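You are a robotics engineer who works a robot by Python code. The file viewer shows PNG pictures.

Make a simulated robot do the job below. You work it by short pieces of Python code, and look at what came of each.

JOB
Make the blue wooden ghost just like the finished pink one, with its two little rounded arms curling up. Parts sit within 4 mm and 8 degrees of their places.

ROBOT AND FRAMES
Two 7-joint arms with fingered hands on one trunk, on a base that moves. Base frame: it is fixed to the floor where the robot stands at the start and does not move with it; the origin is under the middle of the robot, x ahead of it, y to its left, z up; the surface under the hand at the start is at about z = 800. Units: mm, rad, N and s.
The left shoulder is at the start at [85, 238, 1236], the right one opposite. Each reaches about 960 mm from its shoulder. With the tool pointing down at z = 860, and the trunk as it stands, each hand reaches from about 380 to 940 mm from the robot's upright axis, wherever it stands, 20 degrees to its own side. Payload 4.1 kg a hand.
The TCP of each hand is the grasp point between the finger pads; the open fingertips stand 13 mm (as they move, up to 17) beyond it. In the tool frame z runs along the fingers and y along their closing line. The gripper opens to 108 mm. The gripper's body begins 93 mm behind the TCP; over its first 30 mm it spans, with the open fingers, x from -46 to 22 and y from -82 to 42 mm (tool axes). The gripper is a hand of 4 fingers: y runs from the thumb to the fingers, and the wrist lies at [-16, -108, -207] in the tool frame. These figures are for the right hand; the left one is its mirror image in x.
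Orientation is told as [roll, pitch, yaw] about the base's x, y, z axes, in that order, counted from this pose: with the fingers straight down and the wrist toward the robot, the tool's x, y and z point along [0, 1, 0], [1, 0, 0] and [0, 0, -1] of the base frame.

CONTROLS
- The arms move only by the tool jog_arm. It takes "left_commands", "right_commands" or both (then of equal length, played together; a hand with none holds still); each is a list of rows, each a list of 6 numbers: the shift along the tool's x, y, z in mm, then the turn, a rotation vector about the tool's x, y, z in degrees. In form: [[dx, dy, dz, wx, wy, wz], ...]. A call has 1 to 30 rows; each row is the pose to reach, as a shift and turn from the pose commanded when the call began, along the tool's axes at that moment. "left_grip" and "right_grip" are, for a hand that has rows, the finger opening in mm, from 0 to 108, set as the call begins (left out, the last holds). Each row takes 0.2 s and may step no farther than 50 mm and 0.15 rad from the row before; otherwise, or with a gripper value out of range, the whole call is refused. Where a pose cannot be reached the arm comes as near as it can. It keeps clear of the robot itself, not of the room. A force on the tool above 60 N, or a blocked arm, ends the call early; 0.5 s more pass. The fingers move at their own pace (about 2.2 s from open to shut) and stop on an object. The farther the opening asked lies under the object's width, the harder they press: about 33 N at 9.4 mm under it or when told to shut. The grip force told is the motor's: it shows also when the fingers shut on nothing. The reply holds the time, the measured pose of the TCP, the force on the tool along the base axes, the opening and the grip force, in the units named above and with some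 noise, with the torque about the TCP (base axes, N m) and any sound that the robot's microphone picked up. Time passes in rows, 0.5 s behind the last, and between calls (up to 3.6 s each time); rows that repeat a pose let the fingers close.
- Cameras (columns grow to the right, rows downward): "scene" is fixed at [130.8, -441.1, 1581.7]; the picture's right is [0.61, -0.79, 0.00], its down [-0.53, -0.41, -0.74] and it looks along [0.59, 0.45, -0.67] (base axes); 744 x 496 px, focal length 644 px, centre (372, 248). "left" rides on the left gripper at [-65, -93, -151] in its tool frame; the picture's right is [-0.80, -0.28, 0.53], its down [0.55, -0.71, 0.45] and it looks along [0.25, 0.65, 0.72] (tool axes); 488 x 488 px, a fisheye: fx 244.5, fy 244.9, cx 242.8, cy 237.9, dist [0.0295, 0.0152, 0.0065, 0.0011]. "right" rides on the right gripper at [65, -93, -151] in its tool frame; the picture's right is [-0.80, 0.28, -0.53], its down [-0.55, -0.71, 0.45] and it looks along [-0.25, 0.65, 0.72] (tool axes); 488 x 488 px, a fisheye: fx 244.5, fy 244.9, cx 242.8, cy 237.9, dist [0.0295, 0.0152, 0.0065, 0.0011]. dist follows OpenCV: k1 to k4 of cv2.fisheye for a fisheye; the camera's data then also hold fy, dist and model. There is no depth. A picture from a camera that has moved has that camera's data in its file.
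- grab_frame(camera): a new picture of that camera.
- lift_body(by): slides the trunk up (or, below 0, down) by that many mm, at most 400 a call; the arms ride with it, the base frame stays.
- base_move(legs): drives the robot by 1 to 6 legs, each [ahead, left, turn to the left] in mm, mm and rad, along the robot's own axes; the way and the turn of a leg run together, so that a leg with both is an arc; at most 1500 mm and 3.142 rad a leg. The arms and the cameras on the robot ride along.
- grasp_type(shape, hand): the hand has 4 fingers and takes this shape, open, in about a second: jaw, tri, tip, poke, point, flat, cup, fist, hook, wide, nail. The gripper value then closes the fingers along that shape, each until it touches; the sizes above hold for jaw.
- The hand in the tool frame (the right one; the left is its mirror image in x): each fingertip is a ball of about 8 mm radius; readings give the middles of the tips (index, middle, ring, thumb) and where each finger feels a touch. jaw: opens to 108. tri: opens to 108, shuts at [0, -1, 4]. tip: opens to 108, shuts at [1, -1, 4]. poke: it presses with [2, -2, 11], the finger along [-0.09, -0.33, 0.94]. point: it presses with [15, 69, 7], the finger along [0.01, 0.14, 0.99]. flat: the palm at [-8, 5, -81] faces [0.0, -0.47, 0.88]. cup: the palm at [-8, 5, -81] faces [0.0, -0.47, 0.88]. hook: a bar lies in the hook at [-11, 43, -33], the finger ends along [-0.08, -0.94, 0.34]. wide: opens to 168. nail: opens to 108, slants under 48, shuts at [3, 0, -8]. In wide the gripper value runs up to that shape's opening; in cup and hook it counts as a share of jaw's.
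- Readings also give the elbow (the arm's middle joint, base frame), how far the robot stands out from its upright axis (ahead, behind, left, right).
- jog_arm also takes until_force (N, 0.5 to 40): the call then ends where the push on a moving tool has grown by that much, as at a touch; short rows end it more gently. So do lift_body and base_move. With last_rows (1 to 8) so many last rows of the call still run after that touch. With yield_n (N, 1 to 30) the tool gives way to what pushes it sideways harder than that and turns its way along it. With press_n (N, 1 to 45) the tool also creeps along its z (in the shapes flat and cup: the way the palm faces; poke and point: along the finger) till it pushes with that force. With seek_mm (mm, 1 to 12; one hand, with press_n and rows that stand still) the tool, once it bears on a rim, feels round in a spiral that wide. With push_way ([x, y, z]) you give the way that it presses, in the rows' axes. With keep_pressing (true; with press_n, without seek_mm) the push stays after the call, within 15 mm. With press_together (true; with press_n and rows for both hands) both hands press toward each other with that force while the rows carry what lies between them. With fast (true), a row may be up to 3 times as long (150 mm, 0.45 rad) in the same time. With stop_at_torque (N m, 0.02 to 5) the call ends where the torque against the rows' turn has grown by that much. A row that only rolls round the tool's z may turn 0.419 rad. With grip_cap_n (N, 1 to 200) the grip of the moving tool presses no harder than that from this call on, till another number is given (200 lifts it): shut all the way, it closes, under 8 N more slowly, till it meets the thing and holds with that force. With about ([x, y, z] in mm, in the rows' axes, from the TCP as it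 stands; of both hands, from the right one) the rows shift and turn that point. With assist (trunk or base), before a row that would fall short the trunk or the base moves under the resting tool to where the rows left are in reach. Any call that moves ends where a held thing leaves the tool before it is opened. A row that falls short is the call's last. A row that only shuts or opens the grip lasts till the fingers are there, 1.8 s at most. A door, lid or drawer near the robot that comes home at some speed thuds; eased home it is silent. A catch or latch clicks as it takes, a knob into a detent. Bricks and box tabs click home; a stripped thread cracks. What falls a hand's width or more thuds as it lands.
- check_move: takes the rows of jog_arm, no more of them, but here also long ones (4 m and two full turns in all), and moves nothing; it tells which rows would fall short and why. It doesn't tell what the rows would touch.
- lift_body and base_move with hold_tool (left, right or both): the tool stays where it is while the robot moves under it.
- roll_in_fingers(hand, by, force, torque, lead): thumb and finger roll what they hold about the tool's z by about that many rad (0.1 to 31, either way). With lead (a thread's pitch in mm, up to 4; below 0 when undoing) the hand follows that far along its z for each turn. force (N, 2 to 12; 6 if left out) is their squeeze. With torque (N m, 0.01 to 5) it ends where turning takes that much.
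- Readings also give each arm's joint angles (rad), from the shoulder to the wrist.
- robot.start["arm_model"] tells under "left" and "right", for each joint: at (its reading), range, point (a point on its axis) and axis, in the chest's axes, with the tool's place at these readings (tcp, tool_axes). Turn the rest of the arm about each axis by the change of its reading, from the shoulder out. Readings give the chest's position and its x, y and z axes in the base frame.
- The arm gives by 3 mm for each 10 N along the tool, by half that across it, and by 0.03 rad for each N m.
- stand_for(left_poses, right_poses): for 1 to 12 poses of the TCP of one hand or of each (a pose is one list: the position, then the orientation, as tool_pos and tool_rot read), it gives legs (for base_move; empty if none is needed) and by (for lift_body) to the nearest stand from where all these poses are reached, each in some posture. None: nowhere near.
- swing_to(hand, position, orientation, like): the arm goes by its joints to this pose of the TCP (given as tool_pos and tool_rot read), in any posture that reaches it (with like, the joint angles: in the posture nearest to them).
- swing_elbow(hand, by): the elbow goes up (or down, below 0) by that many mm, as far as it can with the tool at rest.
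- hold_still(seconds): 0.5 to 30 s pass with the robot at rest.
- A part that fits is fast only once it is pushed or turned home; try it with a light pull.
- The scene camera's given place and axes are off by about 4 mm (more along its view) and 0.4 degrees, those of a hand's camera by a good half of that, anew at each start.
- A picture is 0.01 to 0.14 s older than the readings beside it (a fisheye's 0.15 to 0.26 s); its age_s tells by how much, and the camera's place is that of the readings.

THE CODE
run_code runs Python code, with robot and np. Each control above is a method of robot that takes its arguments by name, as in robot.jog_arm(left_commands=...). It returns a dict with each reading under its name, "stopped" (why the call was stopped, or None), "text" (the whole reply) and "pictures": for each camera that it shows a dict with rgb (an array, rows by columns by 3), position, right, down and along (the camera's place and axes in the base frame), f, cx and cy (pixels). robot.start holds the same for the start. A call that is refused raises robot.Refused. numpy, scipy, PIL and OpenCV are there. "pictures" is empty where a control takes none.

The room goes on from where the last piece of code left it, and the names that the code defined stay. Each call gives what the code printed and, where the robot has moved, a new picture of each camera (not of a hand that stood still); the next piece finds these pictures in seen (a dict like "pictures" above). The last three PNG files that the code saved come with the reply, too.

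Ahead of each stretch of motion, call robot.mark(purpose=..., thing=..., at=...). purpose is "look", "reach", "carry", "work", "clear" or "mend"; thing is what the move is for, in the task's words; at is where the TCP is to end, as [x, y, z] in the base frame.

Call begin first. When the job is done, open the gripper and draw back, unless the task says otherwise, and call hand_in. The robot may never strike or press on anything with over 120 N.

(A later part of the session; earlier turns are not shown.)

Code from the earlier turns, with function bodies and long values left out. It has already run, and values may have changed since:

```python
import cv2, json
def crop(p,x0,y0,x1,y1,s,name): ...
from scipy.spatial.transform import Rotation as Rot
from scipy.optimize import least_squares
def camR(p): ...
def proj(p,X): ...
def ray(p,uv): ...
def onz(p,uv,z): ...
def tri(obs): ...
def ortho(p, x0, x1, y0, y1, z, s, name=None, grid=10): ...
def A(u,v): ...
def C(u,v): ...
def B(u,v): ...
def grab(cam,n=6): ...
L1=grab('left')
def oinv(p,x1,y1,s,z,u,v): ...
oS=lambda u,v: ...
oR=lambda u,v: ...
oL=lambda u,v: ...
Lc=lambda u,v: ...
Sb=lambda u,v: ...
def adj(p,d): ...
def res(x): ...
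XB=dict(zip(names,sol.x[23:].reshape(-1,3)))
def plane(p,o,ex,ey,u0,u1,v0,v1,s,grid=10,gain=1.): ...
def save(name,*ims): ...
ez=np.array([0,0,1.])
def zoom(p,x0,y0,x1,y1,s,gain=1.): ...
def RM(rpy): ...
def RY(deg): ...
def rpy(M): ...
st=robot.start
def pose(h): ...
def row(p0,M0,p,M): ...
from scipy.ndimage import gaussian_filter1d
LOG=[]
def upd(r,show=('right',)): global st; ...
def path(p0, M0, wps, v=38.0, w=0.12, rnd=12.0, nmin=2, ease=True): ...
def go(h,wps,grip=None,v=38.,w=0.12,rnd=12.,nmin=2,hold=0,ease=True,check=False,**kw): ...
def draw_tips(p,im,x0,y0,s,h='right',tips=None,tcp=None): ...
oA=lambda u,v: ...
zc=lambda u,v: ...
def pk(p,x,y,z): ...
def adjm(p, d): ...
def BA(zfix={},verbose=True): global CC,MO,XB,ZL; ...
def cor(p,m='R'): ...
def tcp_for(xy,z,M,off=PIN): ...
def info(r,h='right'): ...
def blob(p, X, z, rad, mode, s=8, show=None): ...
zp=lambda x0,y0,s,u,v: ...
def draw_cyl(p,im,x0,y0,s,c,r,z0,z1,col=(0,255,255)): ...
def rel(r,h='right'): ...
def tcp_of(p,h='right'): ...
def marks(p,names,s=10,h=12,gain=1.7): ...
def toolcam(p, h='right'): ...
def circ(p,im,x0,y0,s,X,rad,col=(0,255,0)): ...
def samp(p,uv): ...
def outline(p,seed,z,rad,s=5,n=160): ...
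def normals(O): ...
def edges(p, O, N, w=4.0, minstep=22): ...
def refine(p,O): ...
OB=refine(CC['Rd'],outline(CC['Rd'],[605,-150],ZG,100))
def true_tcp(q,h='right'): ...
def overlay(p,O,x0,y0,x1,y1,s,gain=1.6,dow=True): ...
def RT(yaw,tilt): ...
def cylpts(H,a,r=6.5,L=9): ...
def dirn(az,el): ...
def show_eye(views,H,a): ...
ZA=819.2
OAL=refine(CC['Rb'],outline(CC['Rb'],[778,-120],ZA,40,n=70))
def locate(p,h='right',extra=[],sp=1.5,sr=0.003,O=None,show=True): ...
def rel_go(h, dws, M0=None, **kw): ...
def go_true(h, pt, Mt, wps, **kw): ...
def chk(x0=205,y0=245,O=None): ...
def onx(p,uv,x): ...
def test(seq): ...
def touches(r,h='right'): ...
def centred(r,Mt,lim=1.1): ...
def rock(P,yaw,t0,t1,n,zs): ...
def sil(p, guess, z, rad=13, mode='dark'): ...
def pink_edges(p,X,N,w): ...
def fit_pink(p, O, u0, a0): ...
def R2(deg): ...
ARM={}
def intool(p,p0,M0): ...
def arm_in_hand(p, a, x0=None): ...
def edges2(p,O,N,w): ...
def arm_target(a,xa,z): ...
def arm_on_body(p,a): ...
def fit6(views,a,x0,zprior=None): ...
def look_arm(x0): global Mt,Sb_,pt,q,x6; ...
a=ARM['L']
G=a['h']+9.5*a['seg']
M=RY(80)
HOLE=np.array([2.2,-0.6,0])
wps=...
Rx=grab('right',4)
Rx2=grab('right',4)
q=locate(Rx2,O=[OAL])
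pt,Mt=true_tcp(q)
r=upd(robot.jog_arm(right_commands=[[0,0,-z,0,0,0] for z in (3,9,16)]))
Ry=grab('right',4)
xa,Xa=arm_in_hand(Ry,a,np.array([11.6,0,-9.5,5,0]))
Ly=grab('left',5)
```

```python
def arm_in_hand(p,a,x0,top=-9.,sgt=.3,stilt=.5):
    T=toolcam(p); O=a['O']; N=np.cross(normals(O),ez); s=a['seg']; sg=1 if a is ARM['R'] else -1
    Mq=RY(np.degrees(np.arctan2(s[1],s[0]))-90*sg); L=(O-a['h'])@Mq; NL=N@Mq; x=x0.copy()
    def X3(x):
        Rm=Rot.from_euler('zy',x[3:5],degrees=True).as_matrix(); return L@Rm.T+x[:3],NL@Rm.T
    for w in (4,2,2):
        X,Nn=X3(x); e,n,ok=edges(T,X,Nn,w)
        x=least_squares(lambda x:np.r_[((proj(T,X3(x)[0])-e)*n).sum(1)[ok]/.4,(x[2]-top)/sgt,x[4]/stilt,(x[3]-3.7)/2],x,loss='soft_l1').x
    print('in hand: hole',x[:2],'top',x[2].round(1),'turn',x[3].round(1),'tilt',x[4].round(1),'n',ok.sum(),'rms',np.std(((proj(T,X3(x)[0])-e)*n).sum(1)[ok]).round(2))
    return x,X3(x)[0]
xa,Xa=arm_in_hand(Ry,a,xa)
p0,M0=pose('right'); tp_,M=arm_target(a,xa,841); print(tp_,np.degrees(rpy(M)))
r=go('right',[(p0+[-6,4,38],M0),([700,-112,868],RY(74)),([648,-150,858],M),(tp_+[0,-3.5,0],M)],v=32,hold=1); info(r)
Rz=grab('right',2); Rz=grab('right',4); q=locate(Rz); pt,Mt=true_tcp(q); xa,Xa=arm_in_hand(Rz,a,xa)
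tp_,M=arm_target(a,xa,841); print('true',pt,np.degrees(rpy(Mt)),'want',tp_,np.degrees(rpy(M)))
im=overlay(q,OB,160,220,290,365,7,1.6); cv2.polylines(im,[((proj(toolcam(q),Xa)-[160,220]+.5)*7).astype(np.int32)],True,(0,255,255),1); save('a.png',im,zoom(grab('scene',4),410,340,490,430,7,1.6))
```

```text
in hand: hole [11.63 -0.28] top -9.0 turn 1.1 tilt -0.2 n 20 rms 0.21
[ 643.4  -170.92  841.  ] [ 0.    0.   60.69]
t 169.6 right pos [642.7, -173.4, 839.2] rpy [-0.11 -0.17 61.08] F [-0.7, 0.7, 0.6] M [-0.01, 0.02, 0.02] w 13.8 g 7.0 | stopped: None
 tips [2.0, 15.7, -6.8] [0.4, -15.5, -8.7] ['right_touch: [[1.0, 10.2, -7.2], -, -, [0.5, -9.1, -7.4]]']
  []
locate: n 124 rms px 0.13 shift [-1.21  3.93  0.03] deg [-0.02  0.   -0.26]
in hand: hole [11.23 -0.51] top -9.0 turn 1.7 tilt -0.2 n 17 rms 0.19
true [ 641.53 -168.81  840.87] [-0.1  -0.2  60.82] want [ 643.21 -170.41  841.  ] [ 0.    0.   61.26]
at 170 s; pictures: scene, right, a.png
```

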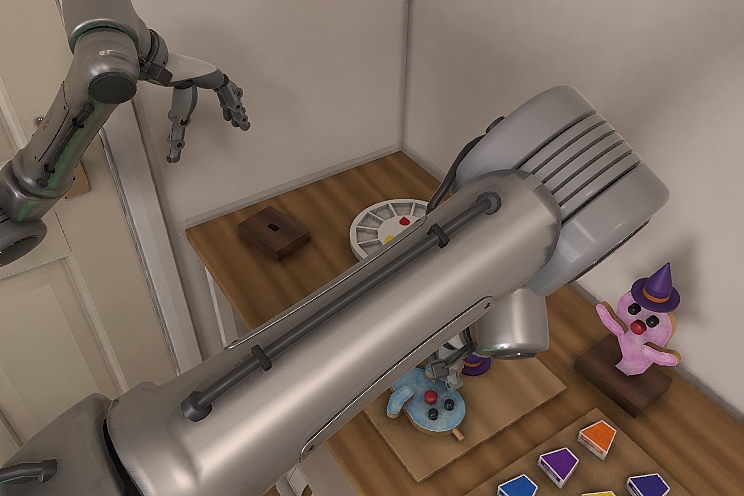

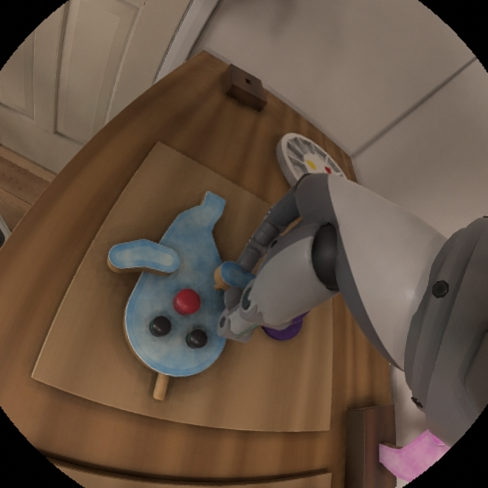

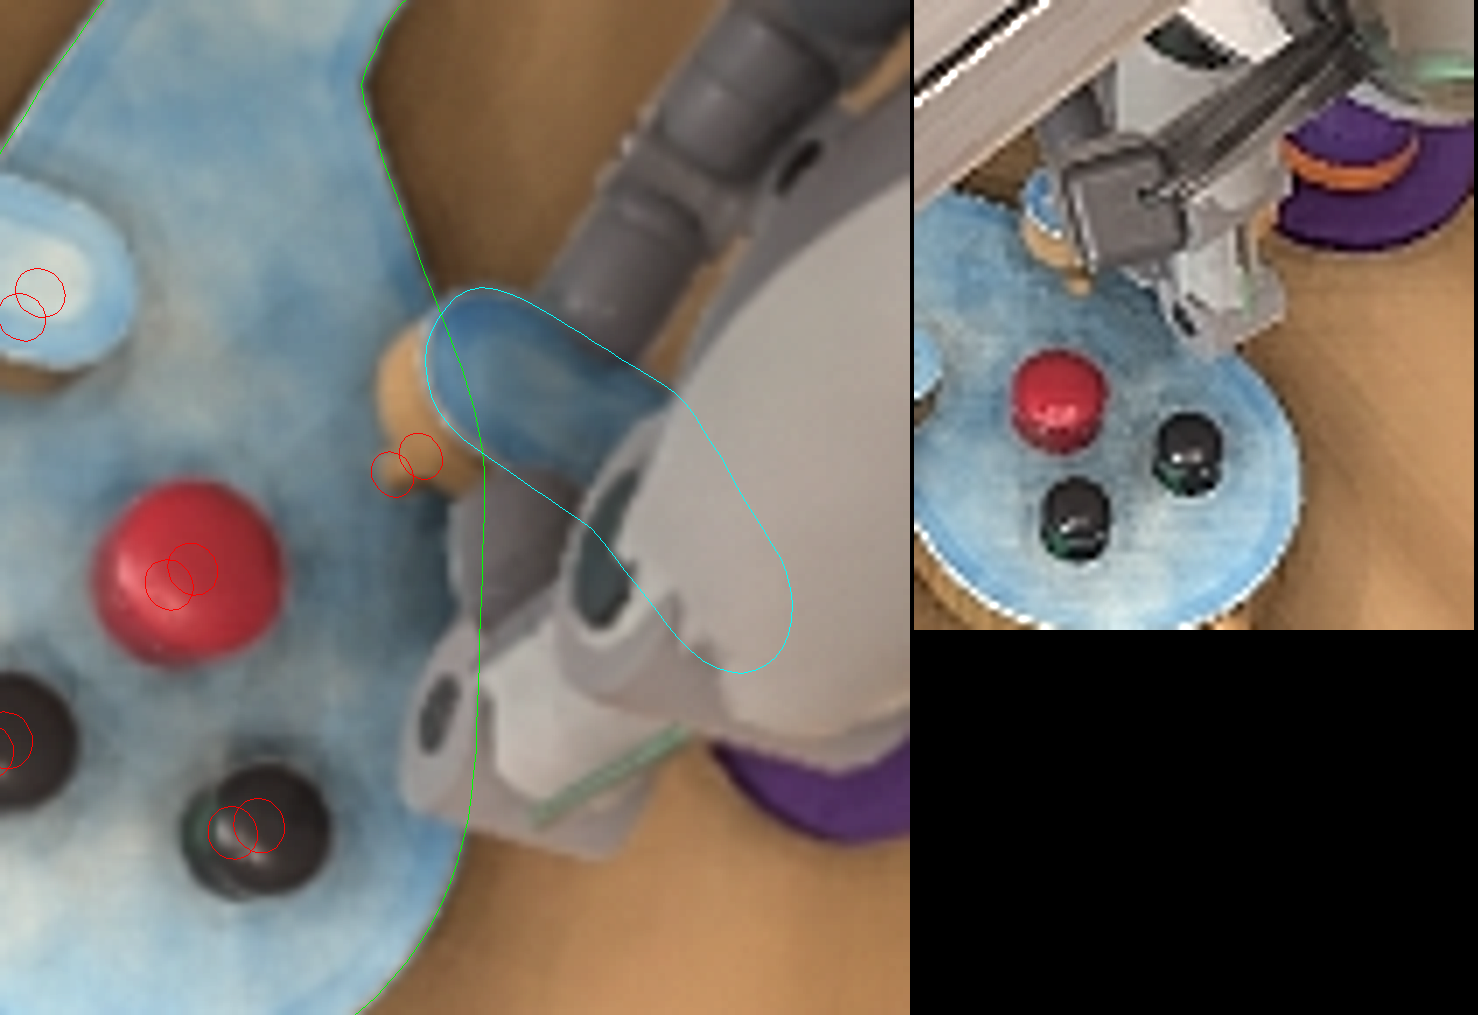

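```python
def fit3(p,a,x0,z,show=None):
    O=a['O']; L=O-a['h']; N=np.cross(normals(O),ez); x=np.array(x0,float)
    X3=lambda x:(L@R2(x[2]).T+[x[0],x[1],z],N@R2(x[2]).T)
    for w in (3,2,1.5,1.5):
        X,Nn=X3(x); uv=proj(p,X); n=proj(p,X+Nn*.5)-uv; t=proj(p,X+normals(X)*.5)-uv; t/=np.linalg.norm(t,axis=1)[:,None]; n=n-(n*t).sum(1)[:,None]*t; n/=np.linalg.norm(n,axis=1)[:,None]
        k=np.arange(-w,w+.01,.1); c=samp(p,uv[:,None]+k[None,:,None]*n[:,None]); f=c[...,2]-c[...,0]; g=-gaussian_filter1d(f,5.,axis=1,order=1); j=np.argmax(g,1); i=np.arange(len(X)); e=uv+k[j][:,None]*n; ok=g[i,j]>.6
        x=least_squares(lambda x:((proj(p,X3(x)[0])-e)*n).sum(1)[ok]/.3,x,loss='cauchy').x
    if show is not None:
        im=zoom(p,415,135,465,185,14,1.8); cv2.polylines(im,[((proj(p,X3(x)[0])-[415,135]+.5)*14).astype(np.int32)],True,(0,255,255),1); show.append(im)
    return x,ok.sum()
sh=[]; print('start',fit3(cor(L1,'L'),a,[762,-114,0],ZA,sh)); print('lifted',fit3(cor(Ly,'L'),a,[762,-114,2],835.5,sh)); save('a.png',*sh)
```

```text
start (array([ 763.13, -113.08,   -0.63]), np.int64(70))
lifted (array([ 760.07, -114.88,    2.27]), np.int64(55))
at 170 s; pictures: a.png
```

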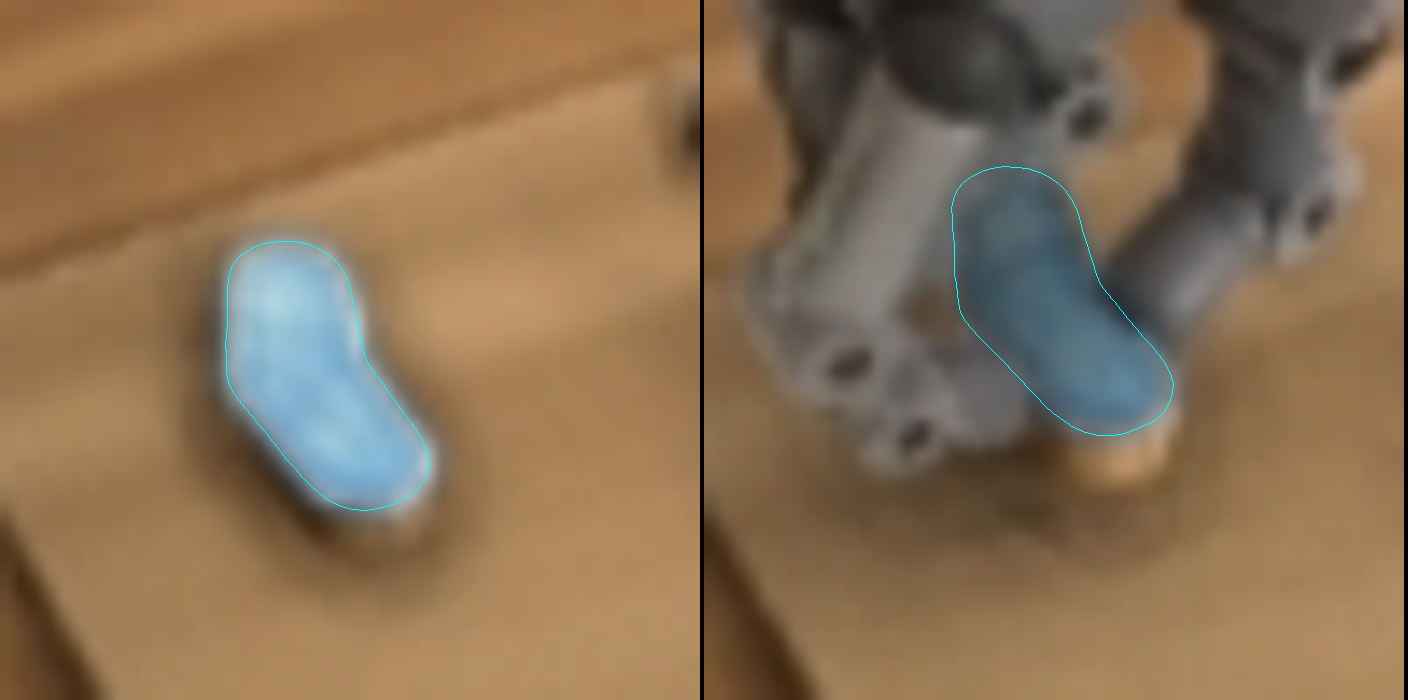

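```python
xa[3]=1.9; tp_,M=arm_target(a,xa,841); d=Mt.T@(tp_-pt); dy=-(np.degrees(rpy(M)[2])-np.degrees(rpy(Mt)[2])); print(d,dy)
rows=[[d[0]*f,d[1]*f,z,0,0,dy*f] for f,z in ((.7,3),(1,7),(1,10),(1,12),(1,13.5),(1,15),(1,16.5),(1,18),(1,19.5),(1,21))]
r=upd(robot.jog_arm(right_commands=rows,until_force=2.5)); info(r)
Rz=grab('right',2); Rz=grab('right',4); q=locate(Rz); pt,Mt=true_tcp(q); xa,Xa=arm_in_hand(Rz,a,xa)
tp_,M=arm_target(a,xa,822.7); print('true',pt,np.degrees(rpy(Mt)),'want',tp_,np.degrees(rpy(M)))
im=overlay(q,OB,160,220,290,365,7,1.6); cv2.polylines(im,[((proj(toolcam(q),Xa)-[160,220]+.5)*7).astype(np.int32)],True,(0,255,255),1); save('a.png',im,zoom(grab('scene',4),410,340,490,430,7,1.6))
```

```text
[-2.25 -0.54 -0.13] -0.651268325187182
t 172.3 right pos [645.1, -175.3, 821.9] rpy [-0.23 -0.23 61.65] F [0.2, 0.0, 0.6] M [0.0, 0.0, 0.02] w 14.2 g 7.1 | stopped: stopped in row 10 (right hand): the force on the tool changed by as much as was asked; the commanded pose now lies on the row's line, as far along as the tool got
 tips [2.0, 15.7, -6.8] [0.4, -15.5, -8.7] ['right_touch: [[1.2, 10.8, -6.5], -, -, [1.4, -8.5, -8.2]]']
  ["stopped in row 10 (right hand): the force on the tool changed by as much as was asked; the commanded pose now lies on the row's line, as far along as the tool got"]
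locate: n 125 rms px 0.13 shift [-0.54  4.29 -0.59] deg [-0.05 -0.01 -0.31]
in hand: hole [10.4   0.01] top -9.0 turn 4.3 tilt 0.0 n 12 rms 0.08
true [ 644.45 -170.4   821.47] [-0.1  -0.21 61.22] want [ 642.45 -170.06  822.7 ] [ 0.    0.   63.87]
at 172 s; pictures: scene, right, a.png
```

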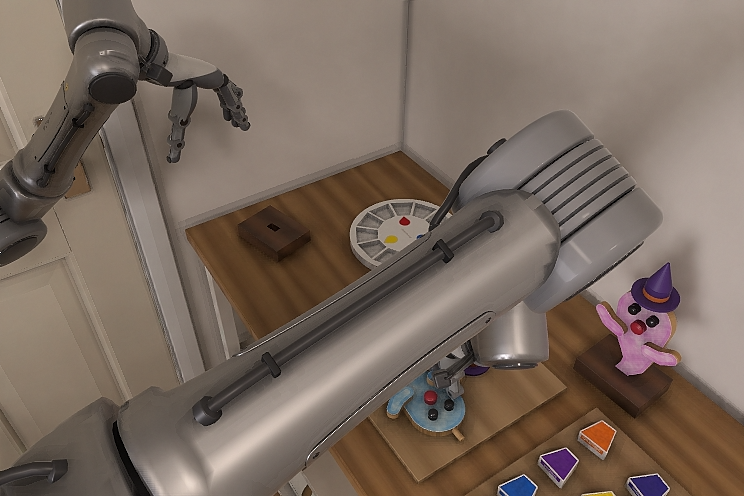

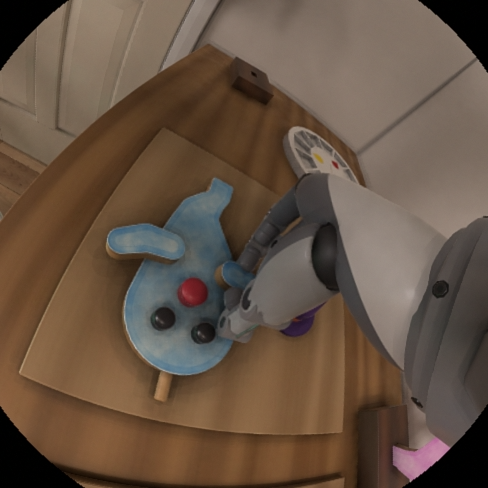

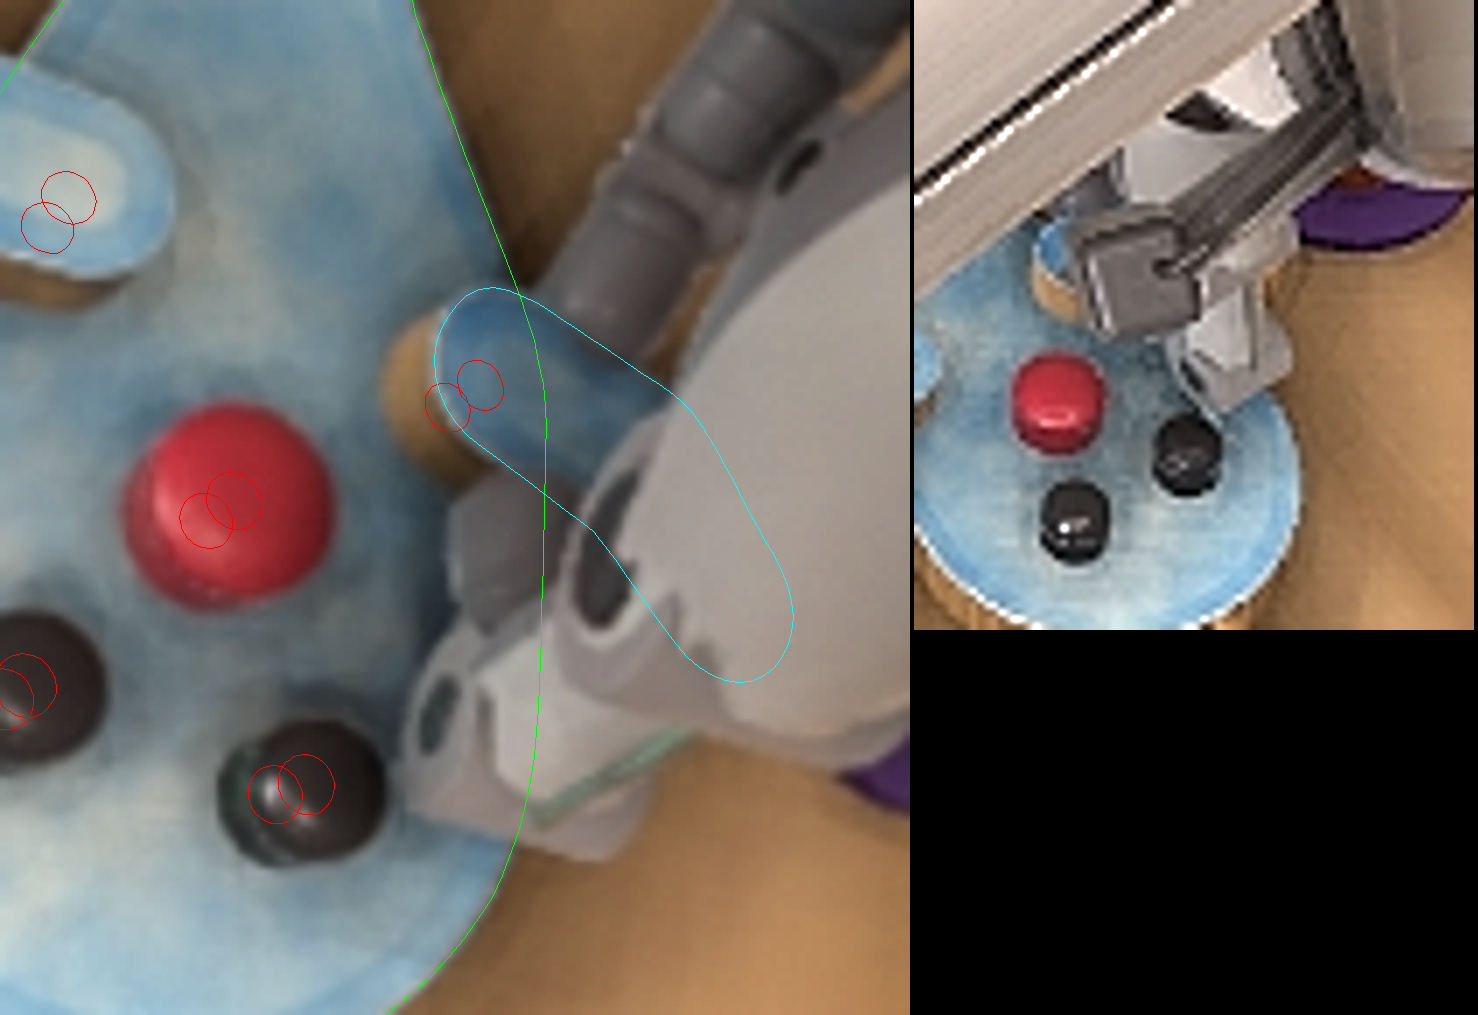

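```python
import inspect
q=grab('right',3); Sx=grab('scene',3)
from PIL import Image
Image.fromarray(q['rgb'].astype(np.uint8)).resize((976,976),Image.BICUBIC).save('r.png')
Image.fromarray(Sx['rgb'].astype(np.uint8)).resize((1488,992),Image.BICUBIC).save('s.png')
print(pose('right')); print(st)
```

```text
\nrobot x, y, heading: [3.2, 1.2, 0.001]\nstands out: [713.0, 289.0, 470.0, 412.0]\nchest position: [6.2, 0.9, 1230.8]\nchest axes: [[1.0, 0.0, -0.0047], [0.0, 1.0, -0.0002], [0.0047, 0.0002, 1.0]]\nstopped in row 10 (right hand): the force on the tool changed by as much as was asked; the commanded pose now lies on the row's line, as far along as the tool got", 't': 172.3, 'left_tool_pos': [632.4, 238.7, 1074.4], 'left_tool_rot': [0.0, 0.001, 0.001], 'left_wrist_force': [0.0, 0.8, 0.4], 'left_moment': [0.01, -0.02, 0.0], 'left_gripper_width': 107.5, 'left_grasp_force': 0.1, 'left_shape': 'jaw', 'left_fingertips': [[-8.9, 60.0, 3.9], [10.0, 62.2, 4.2], [27.7, 62.3, -0.2], [7.0, -60.5, 1.9]], 'left_joint angles': [0.733, 0.536, -0.253, 2.138, 0.529, -2.016, 0.698], 'left_elbow': [361.1, 389.4, 1014.4], 'right_tool_pos': [645.1, -175.3, 821.9], 'right_tool_rot': [-0.004, -0.004, 1.076], 'right_wrist_force': [0.2, 0.0, 0.6], 'right_moment': [0.0, 0.0, 0.02], 'right_gripper_width': 14.2, 'right_grasp_force': 7.1, 'right_shape': 'nail', 'right_fingertips': [[2.0, 15.7, -6.8], [-9.1, -1.5, -63.2], [-27.1, -4.8, -70.7], [0.4, -15.5, -8.7]], 'right_joint angles': [1.731, 0.674, -2.436, 1.421, -2.534, -0.291, -1.885], 'right_elbow': [453.7, -338.4, 1324.5], 'trunk travel left (down, up)': [-739.0, 201.0], 'robot x, y, heading': [3.2, 1.2, 0.001], 'stands out': [713.0, 289.0, 470.0, 412.0], 'chest position': [6.2, 0.9, 1230.8], 'chest axes': [[1.0, 0.0, -0.0047], [0.0, 1.0, -0.0002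], [0.0047, 0.0002, 1.0]], 'pictures': {'scene': {'position': array([ 130.8, -441.1, 1581.7]), 'right': array([ 0.61, -0.79,  0.  ]), 'down': array([-0.53, -0.41, -0.74]), 'along': array([ 0.59,  0.45, -0.67]), 'f': 644.0, 'cx': 372.0, 'cy': 248.0, 'age_s': 0.078, 'rgb': array([[[163, 146, 128],
        [161, 144, 126],
        [161, 145, 126],
        ...,
        [169, 153, 145],
        [170, 154, 145],
        [170, 155, 144]],

       [[161, 144, 127],
        [161, 144, 127],
        [161, 145, 127],
        ...,
        [168, 154, 145],
        [168, 154, 144],
        [168, 154, 143]],

       [[161, 144, 127],
        [162, 145, 127],
        [162, 146, 127],
        ...,
        [167, 154, 144],
        [167, 153, 143],
        [167, 153, 142]],

       ...,

       [[126, 111,  94],
        [127, 112,  94],
        [126, 110,  93],
        ...,
        [ 89,  74,  61],
        [ 87,  72,  59],
        [ 91,  75,  63]],

       [[126, 112,  94],
        [126, 111,  94],
        [125, 110,  93],
        ...,
        [ 89,  74,  62],
        [ 87,  71,  59],
        [ 89,  74,  62]],

       [[127, 112,  96],
        [125, 110,  93],
        [126, 110,  94],
        ...,
        [ 86,  72,  58],
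        [ 89,  75,  62],
        [ 89,  74,  63]]], shape=(496, 744, 3), dtype=uint8)}, 'right': {'position': array([ 521.3, -262.9, 1259.4]), 'right': array([ 0.28, -0.8 ,  0.53]), 'down': array([-0.71, -0.55, -0.45]), 'along': array([ 0.65, -0.25, -0.72]), 'f': 244.5, 'cx': 242.8, 'cy': 237.9, 'fy': 244.9, 'dist': array([0.03, 0.02, 0.01, 0.  ]), 'model': 'fisheye', 'age_s': 0.187, 'rgb': array([[[0, 0, 0],
        [0, 0, 0],
        [0, 0, 1],
        ...,
        [0, 0, 1],
        [0, 0, 0],
        [0, 1, 1]],

       [[0, 1, 1],
        [0, 0, 0],
        [0, 0, 1],
        ...,
        [0, 0, 1],
        [0, 0, 1],
        [0, 0, 0]],

       [[0, 0, 0],
        [0, 0, 0],
        [1, 1, 0],
        ...,
        [0, 0, 1],
        [0, 0, 0],
        [0, 0, 0]],

       ...,

       [[1, 0, 0],
        [0, 0, 0],
        [0, 0, 0],
        ...,
        [0, 0, 0],
        [1, 1, 0],
        [1, 0, 0]],

       [[0, 0, 0],
        [0, 0, 0],
        [0, 1, 1],
        ...,
        [1, 1, 1],
        [0, 0, 0],
        [0, 1, 0]],

       [[0, 0, 0],
        [0, 0, 0],
        [0, 0, 0],
        ...,
        [1, 0, 0],
        [1, 0, 0],
        [0, 1, 0]]], shape=(488, 488, 3), dtype=uint8)}, 'left': {'position': array([ 537.5,  174.3, 1224.9]), 'right': array([-0.28, -0.8 , -0.53]), 'down': array([-0.71,  0.55, -0.45]), 'along': array([ 0.65,  0.25, -0.72]), 'f': 244.5, 'cx': 242.8, 'cy': 237.9, 'fy': 244.9, 'dist': array([0.03, 0.02, 0.01, 0.  ]), 'model': 'fisheye', 'age_s': 0.242, 'rgb': array([[[0, 0, 1],
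        [0, 0, 0],
        [1, 0, 0],
        ...,
        [0, 0, 0],
        [0, 0, 0],
        [0, 0, 0]],

       [[0, 0, 0],
        [0, 0, 0],
        [0, 0, 0],
        ...,
        [0, 0, 0],
        [1, 0, 0],
        [1, 0, 0]],

       [[0, 0, 0],
        [0, 1, 0],
        [1, 1, 1],
        ...,
        [0, 0, 0],
        [0, 0, 0],
        [1, 0, 1]],

       ...,

       [[0, 0, 0],
        [0, 0, 0],
        [0, 0, 0],
        ...,
        [0, 0, 0],
        [1, 1, 0],
        [1, 1, 1]],

       [[1, 0, 0],
        [0, 0, 0],
        [0, 0, 0],
        ...,
        [0, 0, 0],
        [1, 1, 0],
        [0, 0, 0]],

       [[2, 0, 2],
        [0, 0, 0],
        [0, 0, 0],
        ...,
        [0, 0, 0],
        [2, 1, 0],
        [1, 1, 0]]], shape=(488, 488, 3), dtype=uint8)}}, 'arm_model': {'left': {'at': [0.73601, 0.53285, -0.25011, 2.13541, 0.52831, -2.0183, 0.69621], 'range': [[-1.15192, 2.96706], [-0.40143, 2.56563], [-2.56563, 2.56563], [0.03491, 2.51327], [-2.86234, 2.86234], [-2.00713, 2.00713], [-3.00197, 3.00197]], 'point': [[65.0, 166.6, 0.4], [79.6, 238.6, 5.8], [154.9, 288.3, -65.2], [354.4, 391.5, -214.8], [414.9, 335.1, -141.9], [512.4, 255.5, 55.1], [545.8, 255.4, 11.4]], 'axis': [[0.0012, -0.9556, -0.2948], [0.7386, -0.1979, 0.6445], [-0.6557, -0.4331, 0.6185], [-0.0309, -0.8031, -0.5951], [-0.2865, 0.5775, -0.7644], [-0.5093, -0.7676, -0.389], [-0.6076, 0.0006, 0.7943]], 'slides': [False, False, False, False, False, False, False], 'tcp': [622.1, 239.1, -151.1], 'tool_axes': [[0.0, 1.0, -0.0008], [1.0, 0.0, 0.0072], [0.0072, -0.0008, -1.0]]}, 'right': {'at': [0.87773, 1.26501, -0.4372, 1.83644, -1.97362, 1.46206, -2.5042], 'range': [[-1.15192, 2.96706], [-0.40143, 2.56563], [-2.56563, 2.56563], [0.03491, 2.51327], [-2.86234, 2.86234], [-2.00713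, 2.00713], [-3.00197, 3.00197]], 'point': [[65.0, -164.7, 0.7], [81.7, -236.0, 8.3], [132.1, -338.5, -3.4], [276.2, -566.1, -18.6], [370.5, -527.7, 23.6], [496.9, -342.4, 89.5], [530.3, -342.4, 45.8]], 'axis': [[-0.0012, -0.9551, 0.2963], [-0.6359, -0.2279, -0.7374], [0.4385, -0.8929, -0.1021], [-0.3062, -0.2552, 0.9171], [0.7002, 0.5923, 0.3986], [-0.4732, 0.8031, -0.362], [0.6073, -0.0002, -0.7944]], 'slides': [False, False, False, False, False, False, False], 'tcp': [606.5, -326.3, -116.7], 'tool_axes': [[-0.0006, 1.0, -0.0007], [1.0, 0.0006, 0.0069], [0.0069, -0.0007, -1.0]]}}, "right joints allow a turn about the tool's z of": [6.283, -1.047], 'right_touch': [[1.2, 10.8, -6.5], None, None, [1.4, -8.5, -8.2]], 'stopped in row 6 (right hand)': "the force on the tool changed by as much as was asked; the commanded pose now lies on the row's line, as far along as the tool got", 'left_mean force': [0.09, 0.04, -0.07], 'right_mean force': [-0.2, 0.15, 0.6], 'stopped in row 8 (right hand)': "the force on the tool changed by as much as was asked; the commanded pose now lies on the row's line, as far along as the tool got", 'stopped in row 10 (right hand)': "the force on the tool changed by as much as was asked; the commanded pose now lies on the row's line, as far along as the tool got", 'heard': 'snap', 'stopped in row 7 (right hand)': "the force on the tool changed by as much as was asked; the commanded pose now lies on the row's line, as far along as the tool got", 'stopped in row 5 (right hand)': "the force on the tool changed by as much as was asked; the commanded pose now lies on the row's line, as far along as the tool got", 'stopped in row 15 (right hand)': 'the held thing left the tool; the commanded pose is now the measured one', 'stopped in row 9 (right hand)': "the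 force on the tool changed by as much as was asked; the commanded pose now lies on the row's line, as far along as the tool got"}
at 172 s; pictures: r.png, s.png
```

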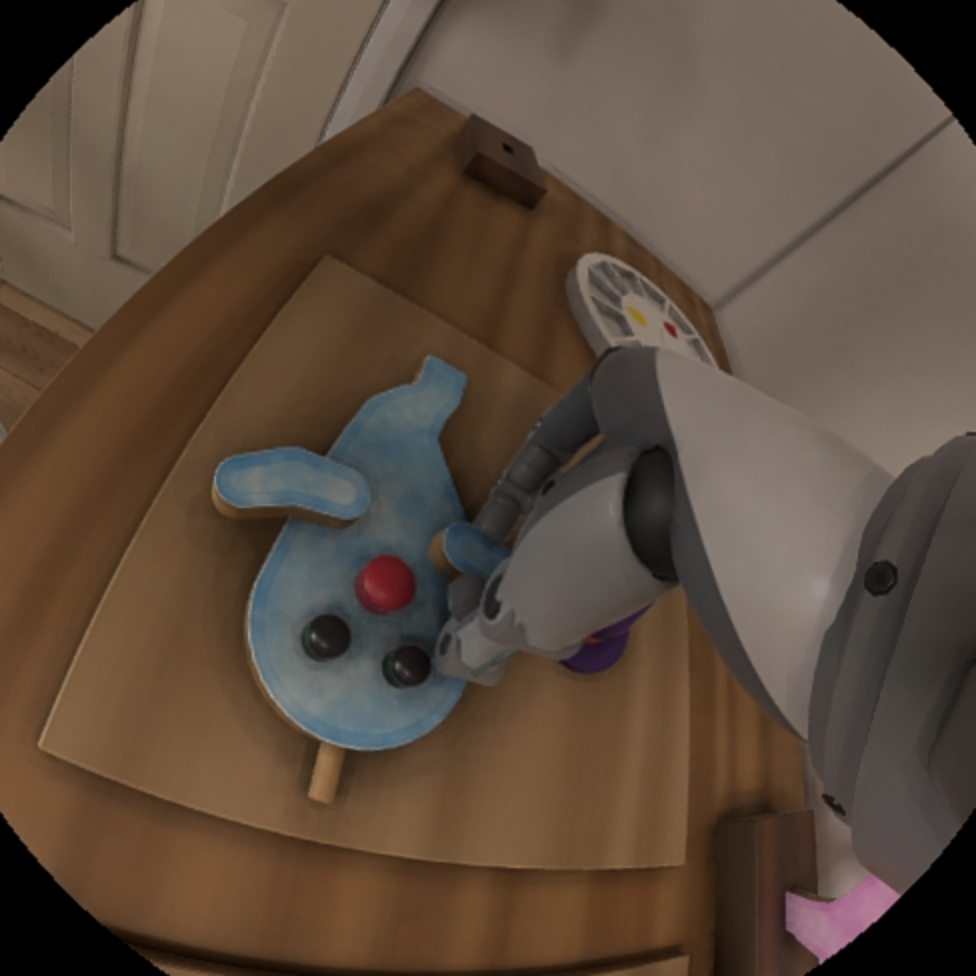

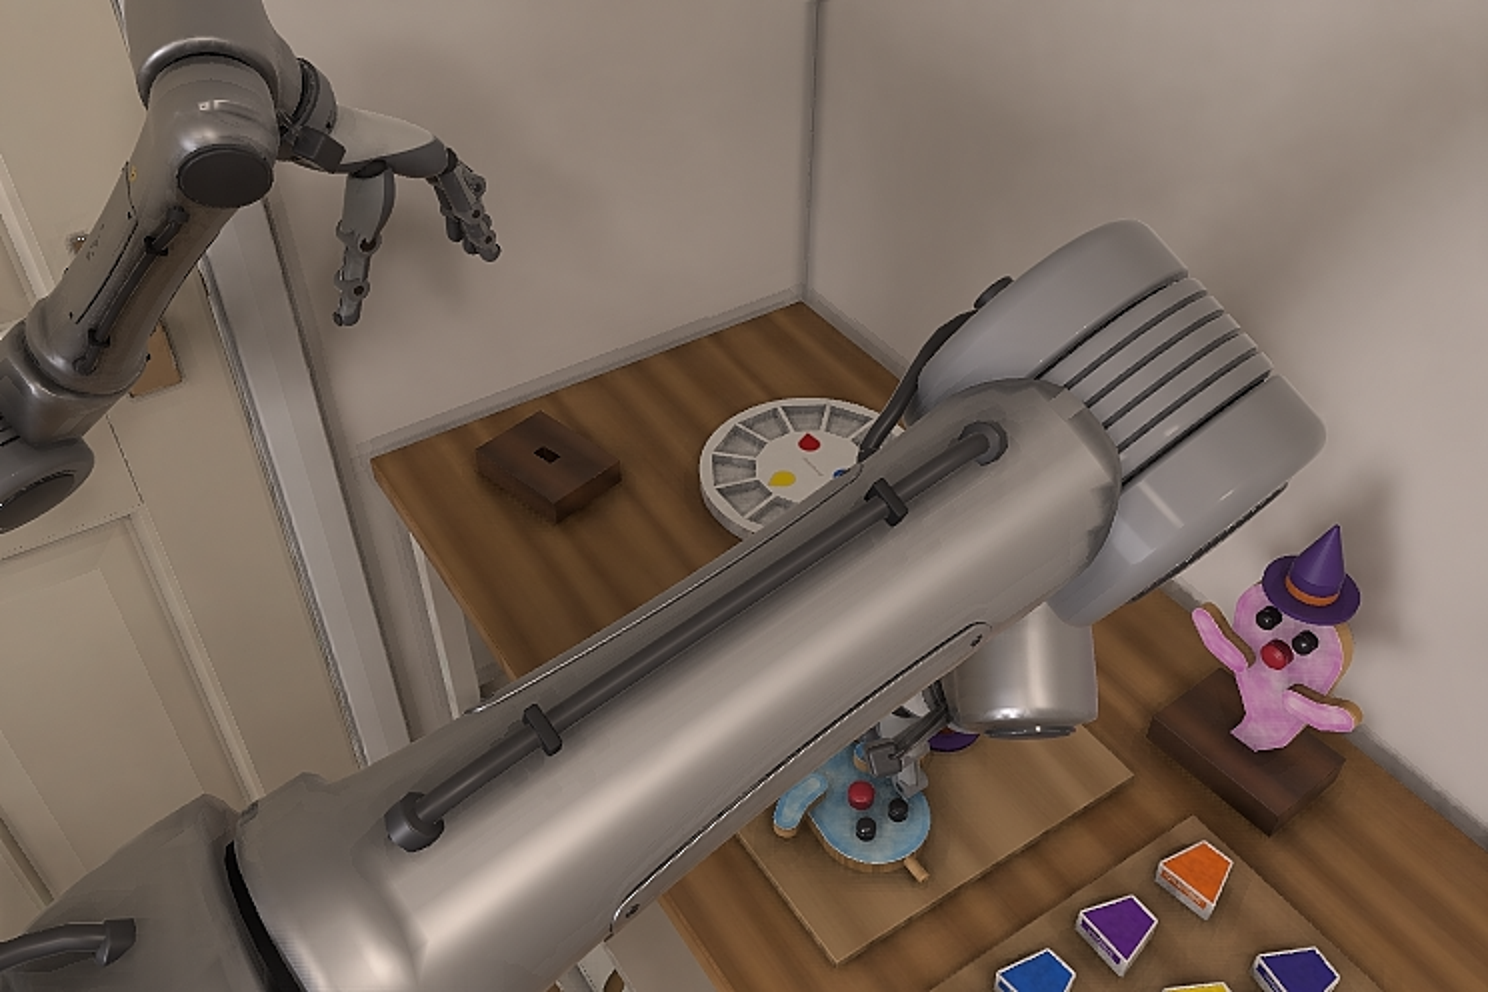

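```python
q=locate(grab('right',6)); pt,Mt=true_tcp(q); print(pt,np.degrees(rpy(Mt)))
print(XB)
print({k:(v if np.size(v)<6 else np.shape(v)) for k,v in a.items()})
i1=zoom(q,195,235,275,315,12,1.8)
save('a.png',i1)
```

```text
locate: n 125 rms px 0.13 shift [-0.52  4.23 -0.62] deg [-0.04 -0.02 -0.3 ]
[ 644.46 -170.39  821.45] [-0.09 -0.22 61.24]
{'cFL': array([835.87, -88.  , 807.67]), 'cFR': array([ 751.61, -323.  ,  807.65]), 'cNR': array([ 498.87, -233.88,  807.57]), 'cNL': array([581.21,   0.51, 807.62]), 't1': array([634.29, -64.33, 819.73]), 't2': array([654.7 , -71.5 , 819.77]), 'nose': array([674.36, -51.24, 816.42]), 'e1': array([ 770.47, -210.08,  814.04]), 'e2': array([ 751.97, -282.85,  814.12]), 's1': array([782.9 , 302.96, 828.5 ]), 's2': array([773.6 , 194.96, 828.48]), 's3': array([696.36, 198.5 , 828.55]), 'slot': array([739.21, 252.16, 828.49]), 'dA': array([ 633.12, -165.46,  827.01]), 'dB': array([ 588.41, -149.68,  826.99]), 'dN': array([ 604.14, -179.32,  827.02]), 'dE1': array([ 609.  , -206.39,  826.94]), 'dE2': array([ 583.01, -197.22,  826.98]), 'pn': array([ 805.  , -374.53,  925.06]), 'pe': array([ 800.91, -388.35,  950.99]), 'hattip': array([ 708.18, -186.51,  868.53]), 'brim': array([ 708.61, -186.29,  813.27])}
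{'O': (70, 3), 'h': array([ 762.24, -114.41,  819.2 ]), 'seg': array([ 0.97, -0.26,  0.  ]), 'turn': -15.3, 'dw': 'dA'}
at 172 s; pictures: a.png
```

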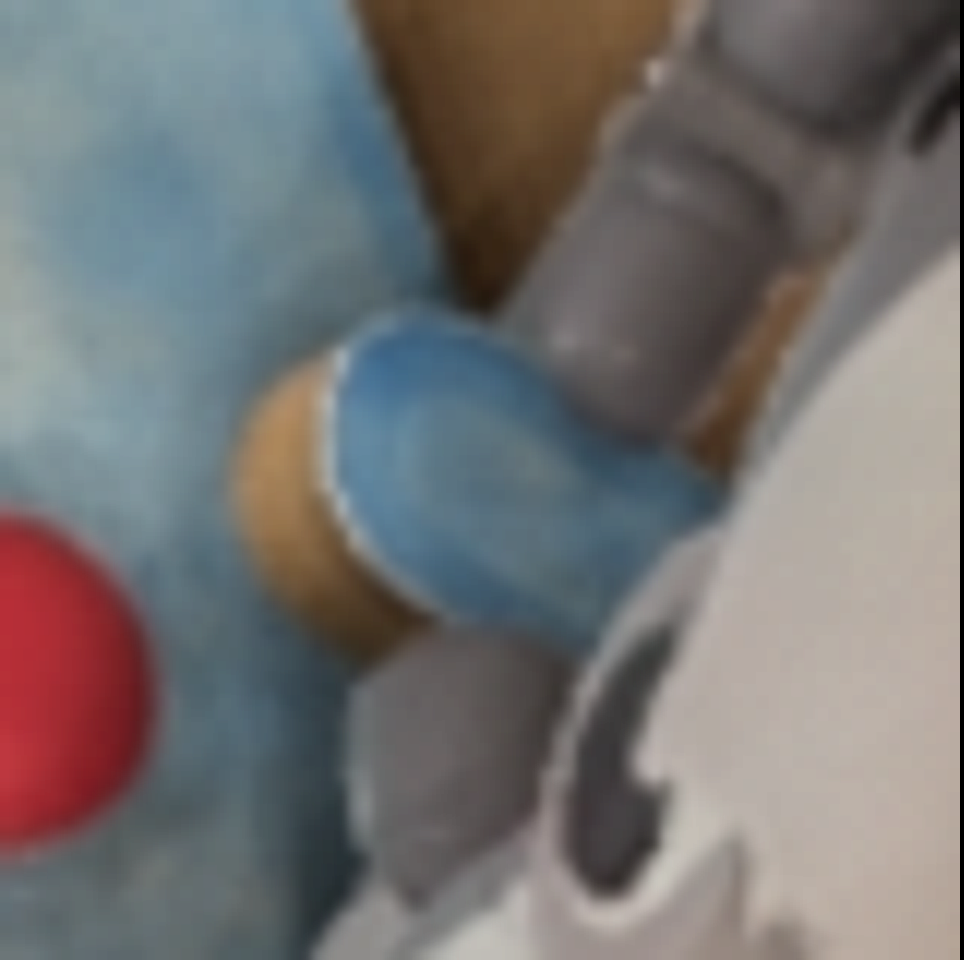

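```python
def ovl(p,x0,y0,x1,y1,s,curves,gain=1.8):
    im=zoom(p,x0,y0,x1,y1,s,gain)
    for X,c in curves: cv2.polylines(im,[((proj(p,X)-[x0,y0]+.5)*s).astype(np.int32)],True,c,1)
    return im
L=(a['O']-a['h'])@R2(-15.3).T
d=XB['dA'].copy(); 
top=L+[d[0],d[1],831.4]; bot=L+[d[0],d[1],819.9]
i1=ovl(q,195,235,275,315,12,[(top,(0,255,255)),(bot,(255,255,0))])
x6,X6,Rm6=fit6([q],a,[d[0],d[1],832,-15.3,0,0])
i2=ovl(q,195,235,275,315,12,[(X6,(0,255,255)),(X6-Rm6@[0,0,11.3],(255,255,0))])
save('a.png',i1,i2)
```

```text
hole top [ 636.69 -163.68  827.07] turn -11.5 droop 7.5 roll 1.4 [np.int64(13)] hole mouth [ 635.51 -162.77  815.87] tip bottom z 810.2
at 172 s; pictures: a.png
```

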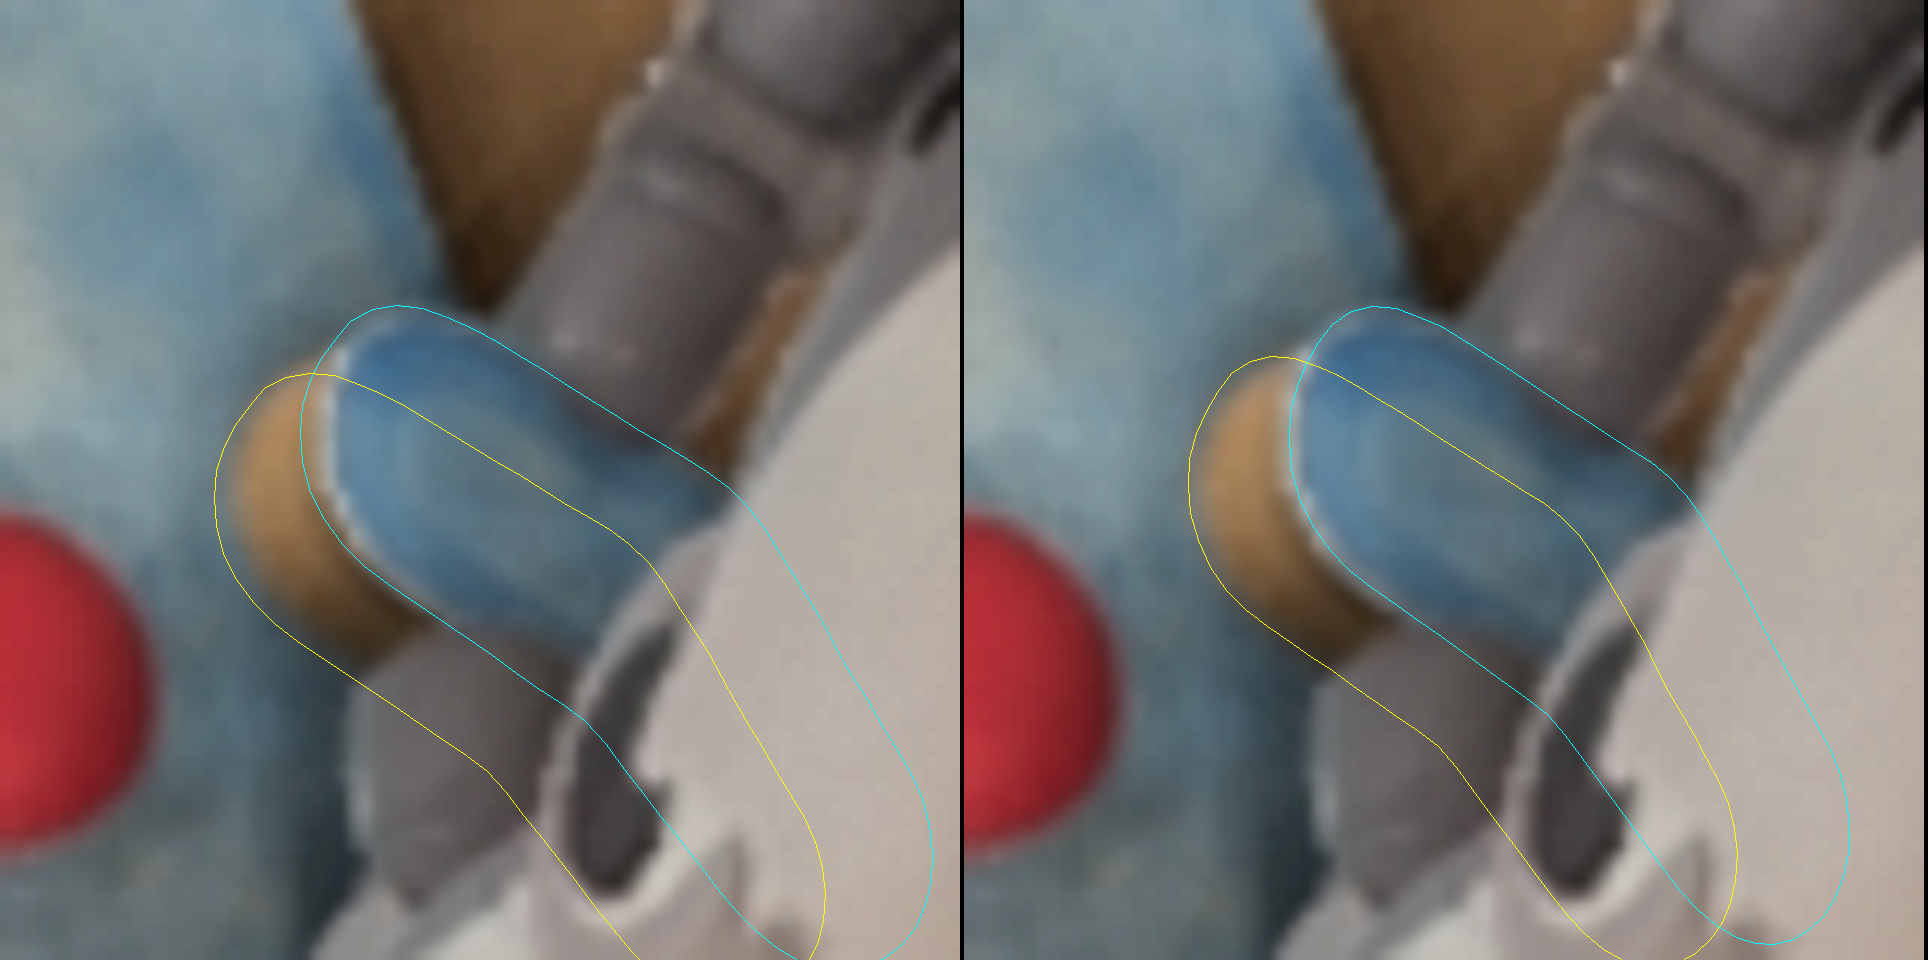

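```python
b=ARM['R']; dB=XB['dB']
xb,Xb,Rb=fit6([q],b,[dB[0],dB[1],831.4,b['turn'],0,0])
Lb=(b['O']-b['h'])@R2(xb[3]).T
i1=ovl(q,95,210,195,280,9,[(Lb+[dB[0],dB[1],831.4],(0,255,255)),(Lb+[dB[0],dB[1],819.9],(255,255,0))],1.5)
save('a.png',i1); print(dB, XB['dA'])
print(LOG[-1]['text'][:1500])
```

```text
hole top [ 588.95 -149.19  830.09] turn 4.1 droop -0.5 roll 0.2 [np.int64(50)] hole mouth [ 588.85 -149.21  818.79] tip bottom z 818.7
[ 588.41 -149.68  826.99] [ 633.12 -165.46  827.01]
t: 172.3
left_tool_pos: [632.4, 238.7, 1074.4]
left_tool_rot: [0.0, 0.001, 0.001]
left_wrist_force: [0.0, 0.8, 0.4]
left_moment: [0.01, -0.02, 0.0]
left_gripper_width: 107.5
left_grasp_force: 0.1
left_shape: jaw
left_fingertips: [[-8.9, 60.0, 3.9], [10.0, 62.2, 4.2], [27.7, 62.3, -0.2], [7.0, -60.5, 1.9]]
left_joint angles: [0.733, 0.536, -0.253, 2.138, 0.529, -2.016, 0.698]
left_elbow: [361.1, 389.4, 1014.4]
right_tool_pos: [645.1, -175.3, 821.9]
right_tool_rot: [-0.004, -0.004, 1.076]
right_wrist_force: [0.2, 0.0, 0.6]
right_moment: [0.0, 0.0, 0.02]
right_gripper_width: 14.2
right_grasp_force: 7.1
right_shape: nail
right_fingertips: [[2.0, 15.7, -6.8], [-9.1, -1.5, -63.2], [-27.1, -4.8, -70.7], [0.4, -15.5, -8.7]]
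right_touch: [[1.2, 10.8, -6.5], -, -, [1.4, -8.5, -8.2]]
right_joint angles: [1.731, 0.674, -2.436, 1.421, -2.534, -0.291, -1.885]
right_elbow: [453.7, -338.4, 1324.5]
right joints allow a turn about the tool's z of: [6.283, -1.047]
trunk travel left (down, up): [-739.0, 201.0]
robot x, y, heading: [3.2, 1.2, 0.001]
stands out: [713.0, 289.0, 470.0, 412.0]
chest position: [6.2, 0.9, 1230.8]
chest axes: [[1.0, 0.0, -0.0047], [0.0, 1.0, -0.0002], [0.0047, 0.0002, 1.0]]
stopped in row 10 (right hand): the force on the tool changed by as much as was asked; the commanded pose now lies on the row's line, as far along as the tool got
at 172 s; pictures: a.png
```

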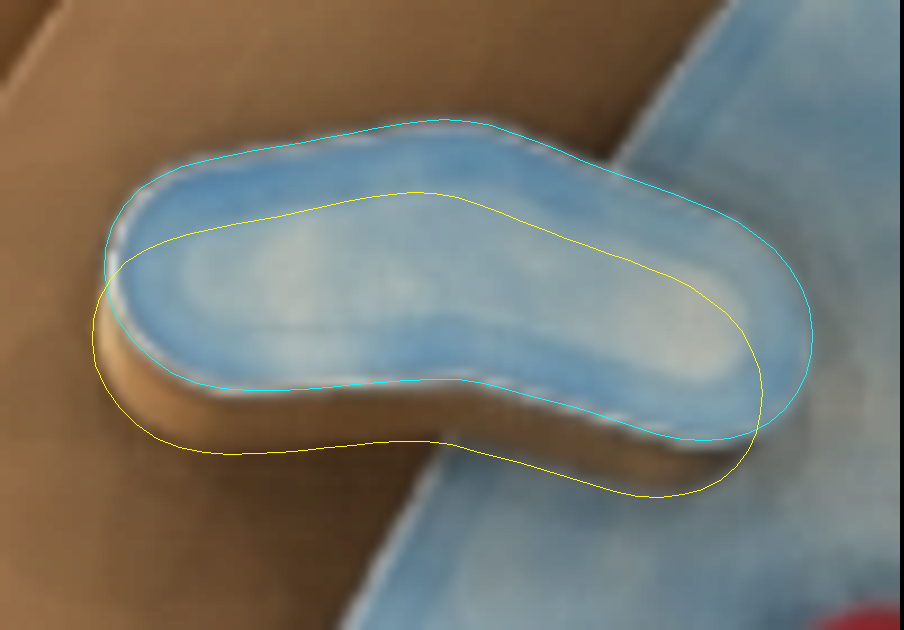

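```python
robot.mark(purpose='work',thing='ghost arm onto its dowel',at=[644,-174.6,821])
r=upd(robot.jog_arm(right_commands=[[.7,0,0,0,0,0],[1.4,0,0,0,0,0]]+[[1.4,0,0,0,0,0]]*4,press_n=6)); info(r)
q=locate(grab('right',6)); pt,Mt=true_tcp(q); print(pt,np.degrees(rpy(Mt)))
save('a.png',ovl(q,195,235,275,315,12,[(top,(0,255,255)),(bot,(255,255,0))]))
```

```text
t 174.0 right pos [643.5, -175.8, 821.0] rpy [-0.23 -0.52 61.48] F [1.9, 0.2, 3.9] M [0.04, -0.01, -0.04] w 15.0 g 6.7 | stopped: None
 tips [1.9, 15.3, -7.7] [0.4, -15.5, -8.7] ['right_touch: [[3.1, 11.9, -5.6], -, -, [0.6, -9.3, -7.9]]']
  []
locate: n 125 rms px 0.13 shift [ 0.35  2.66 -1.1 ] deg [-0.06 -0.02 -0.24]
[ 644.08 -170.13  820.95] [-0.21 -0.32 61.27]
at 174 s; pictures: scene, a.png
```

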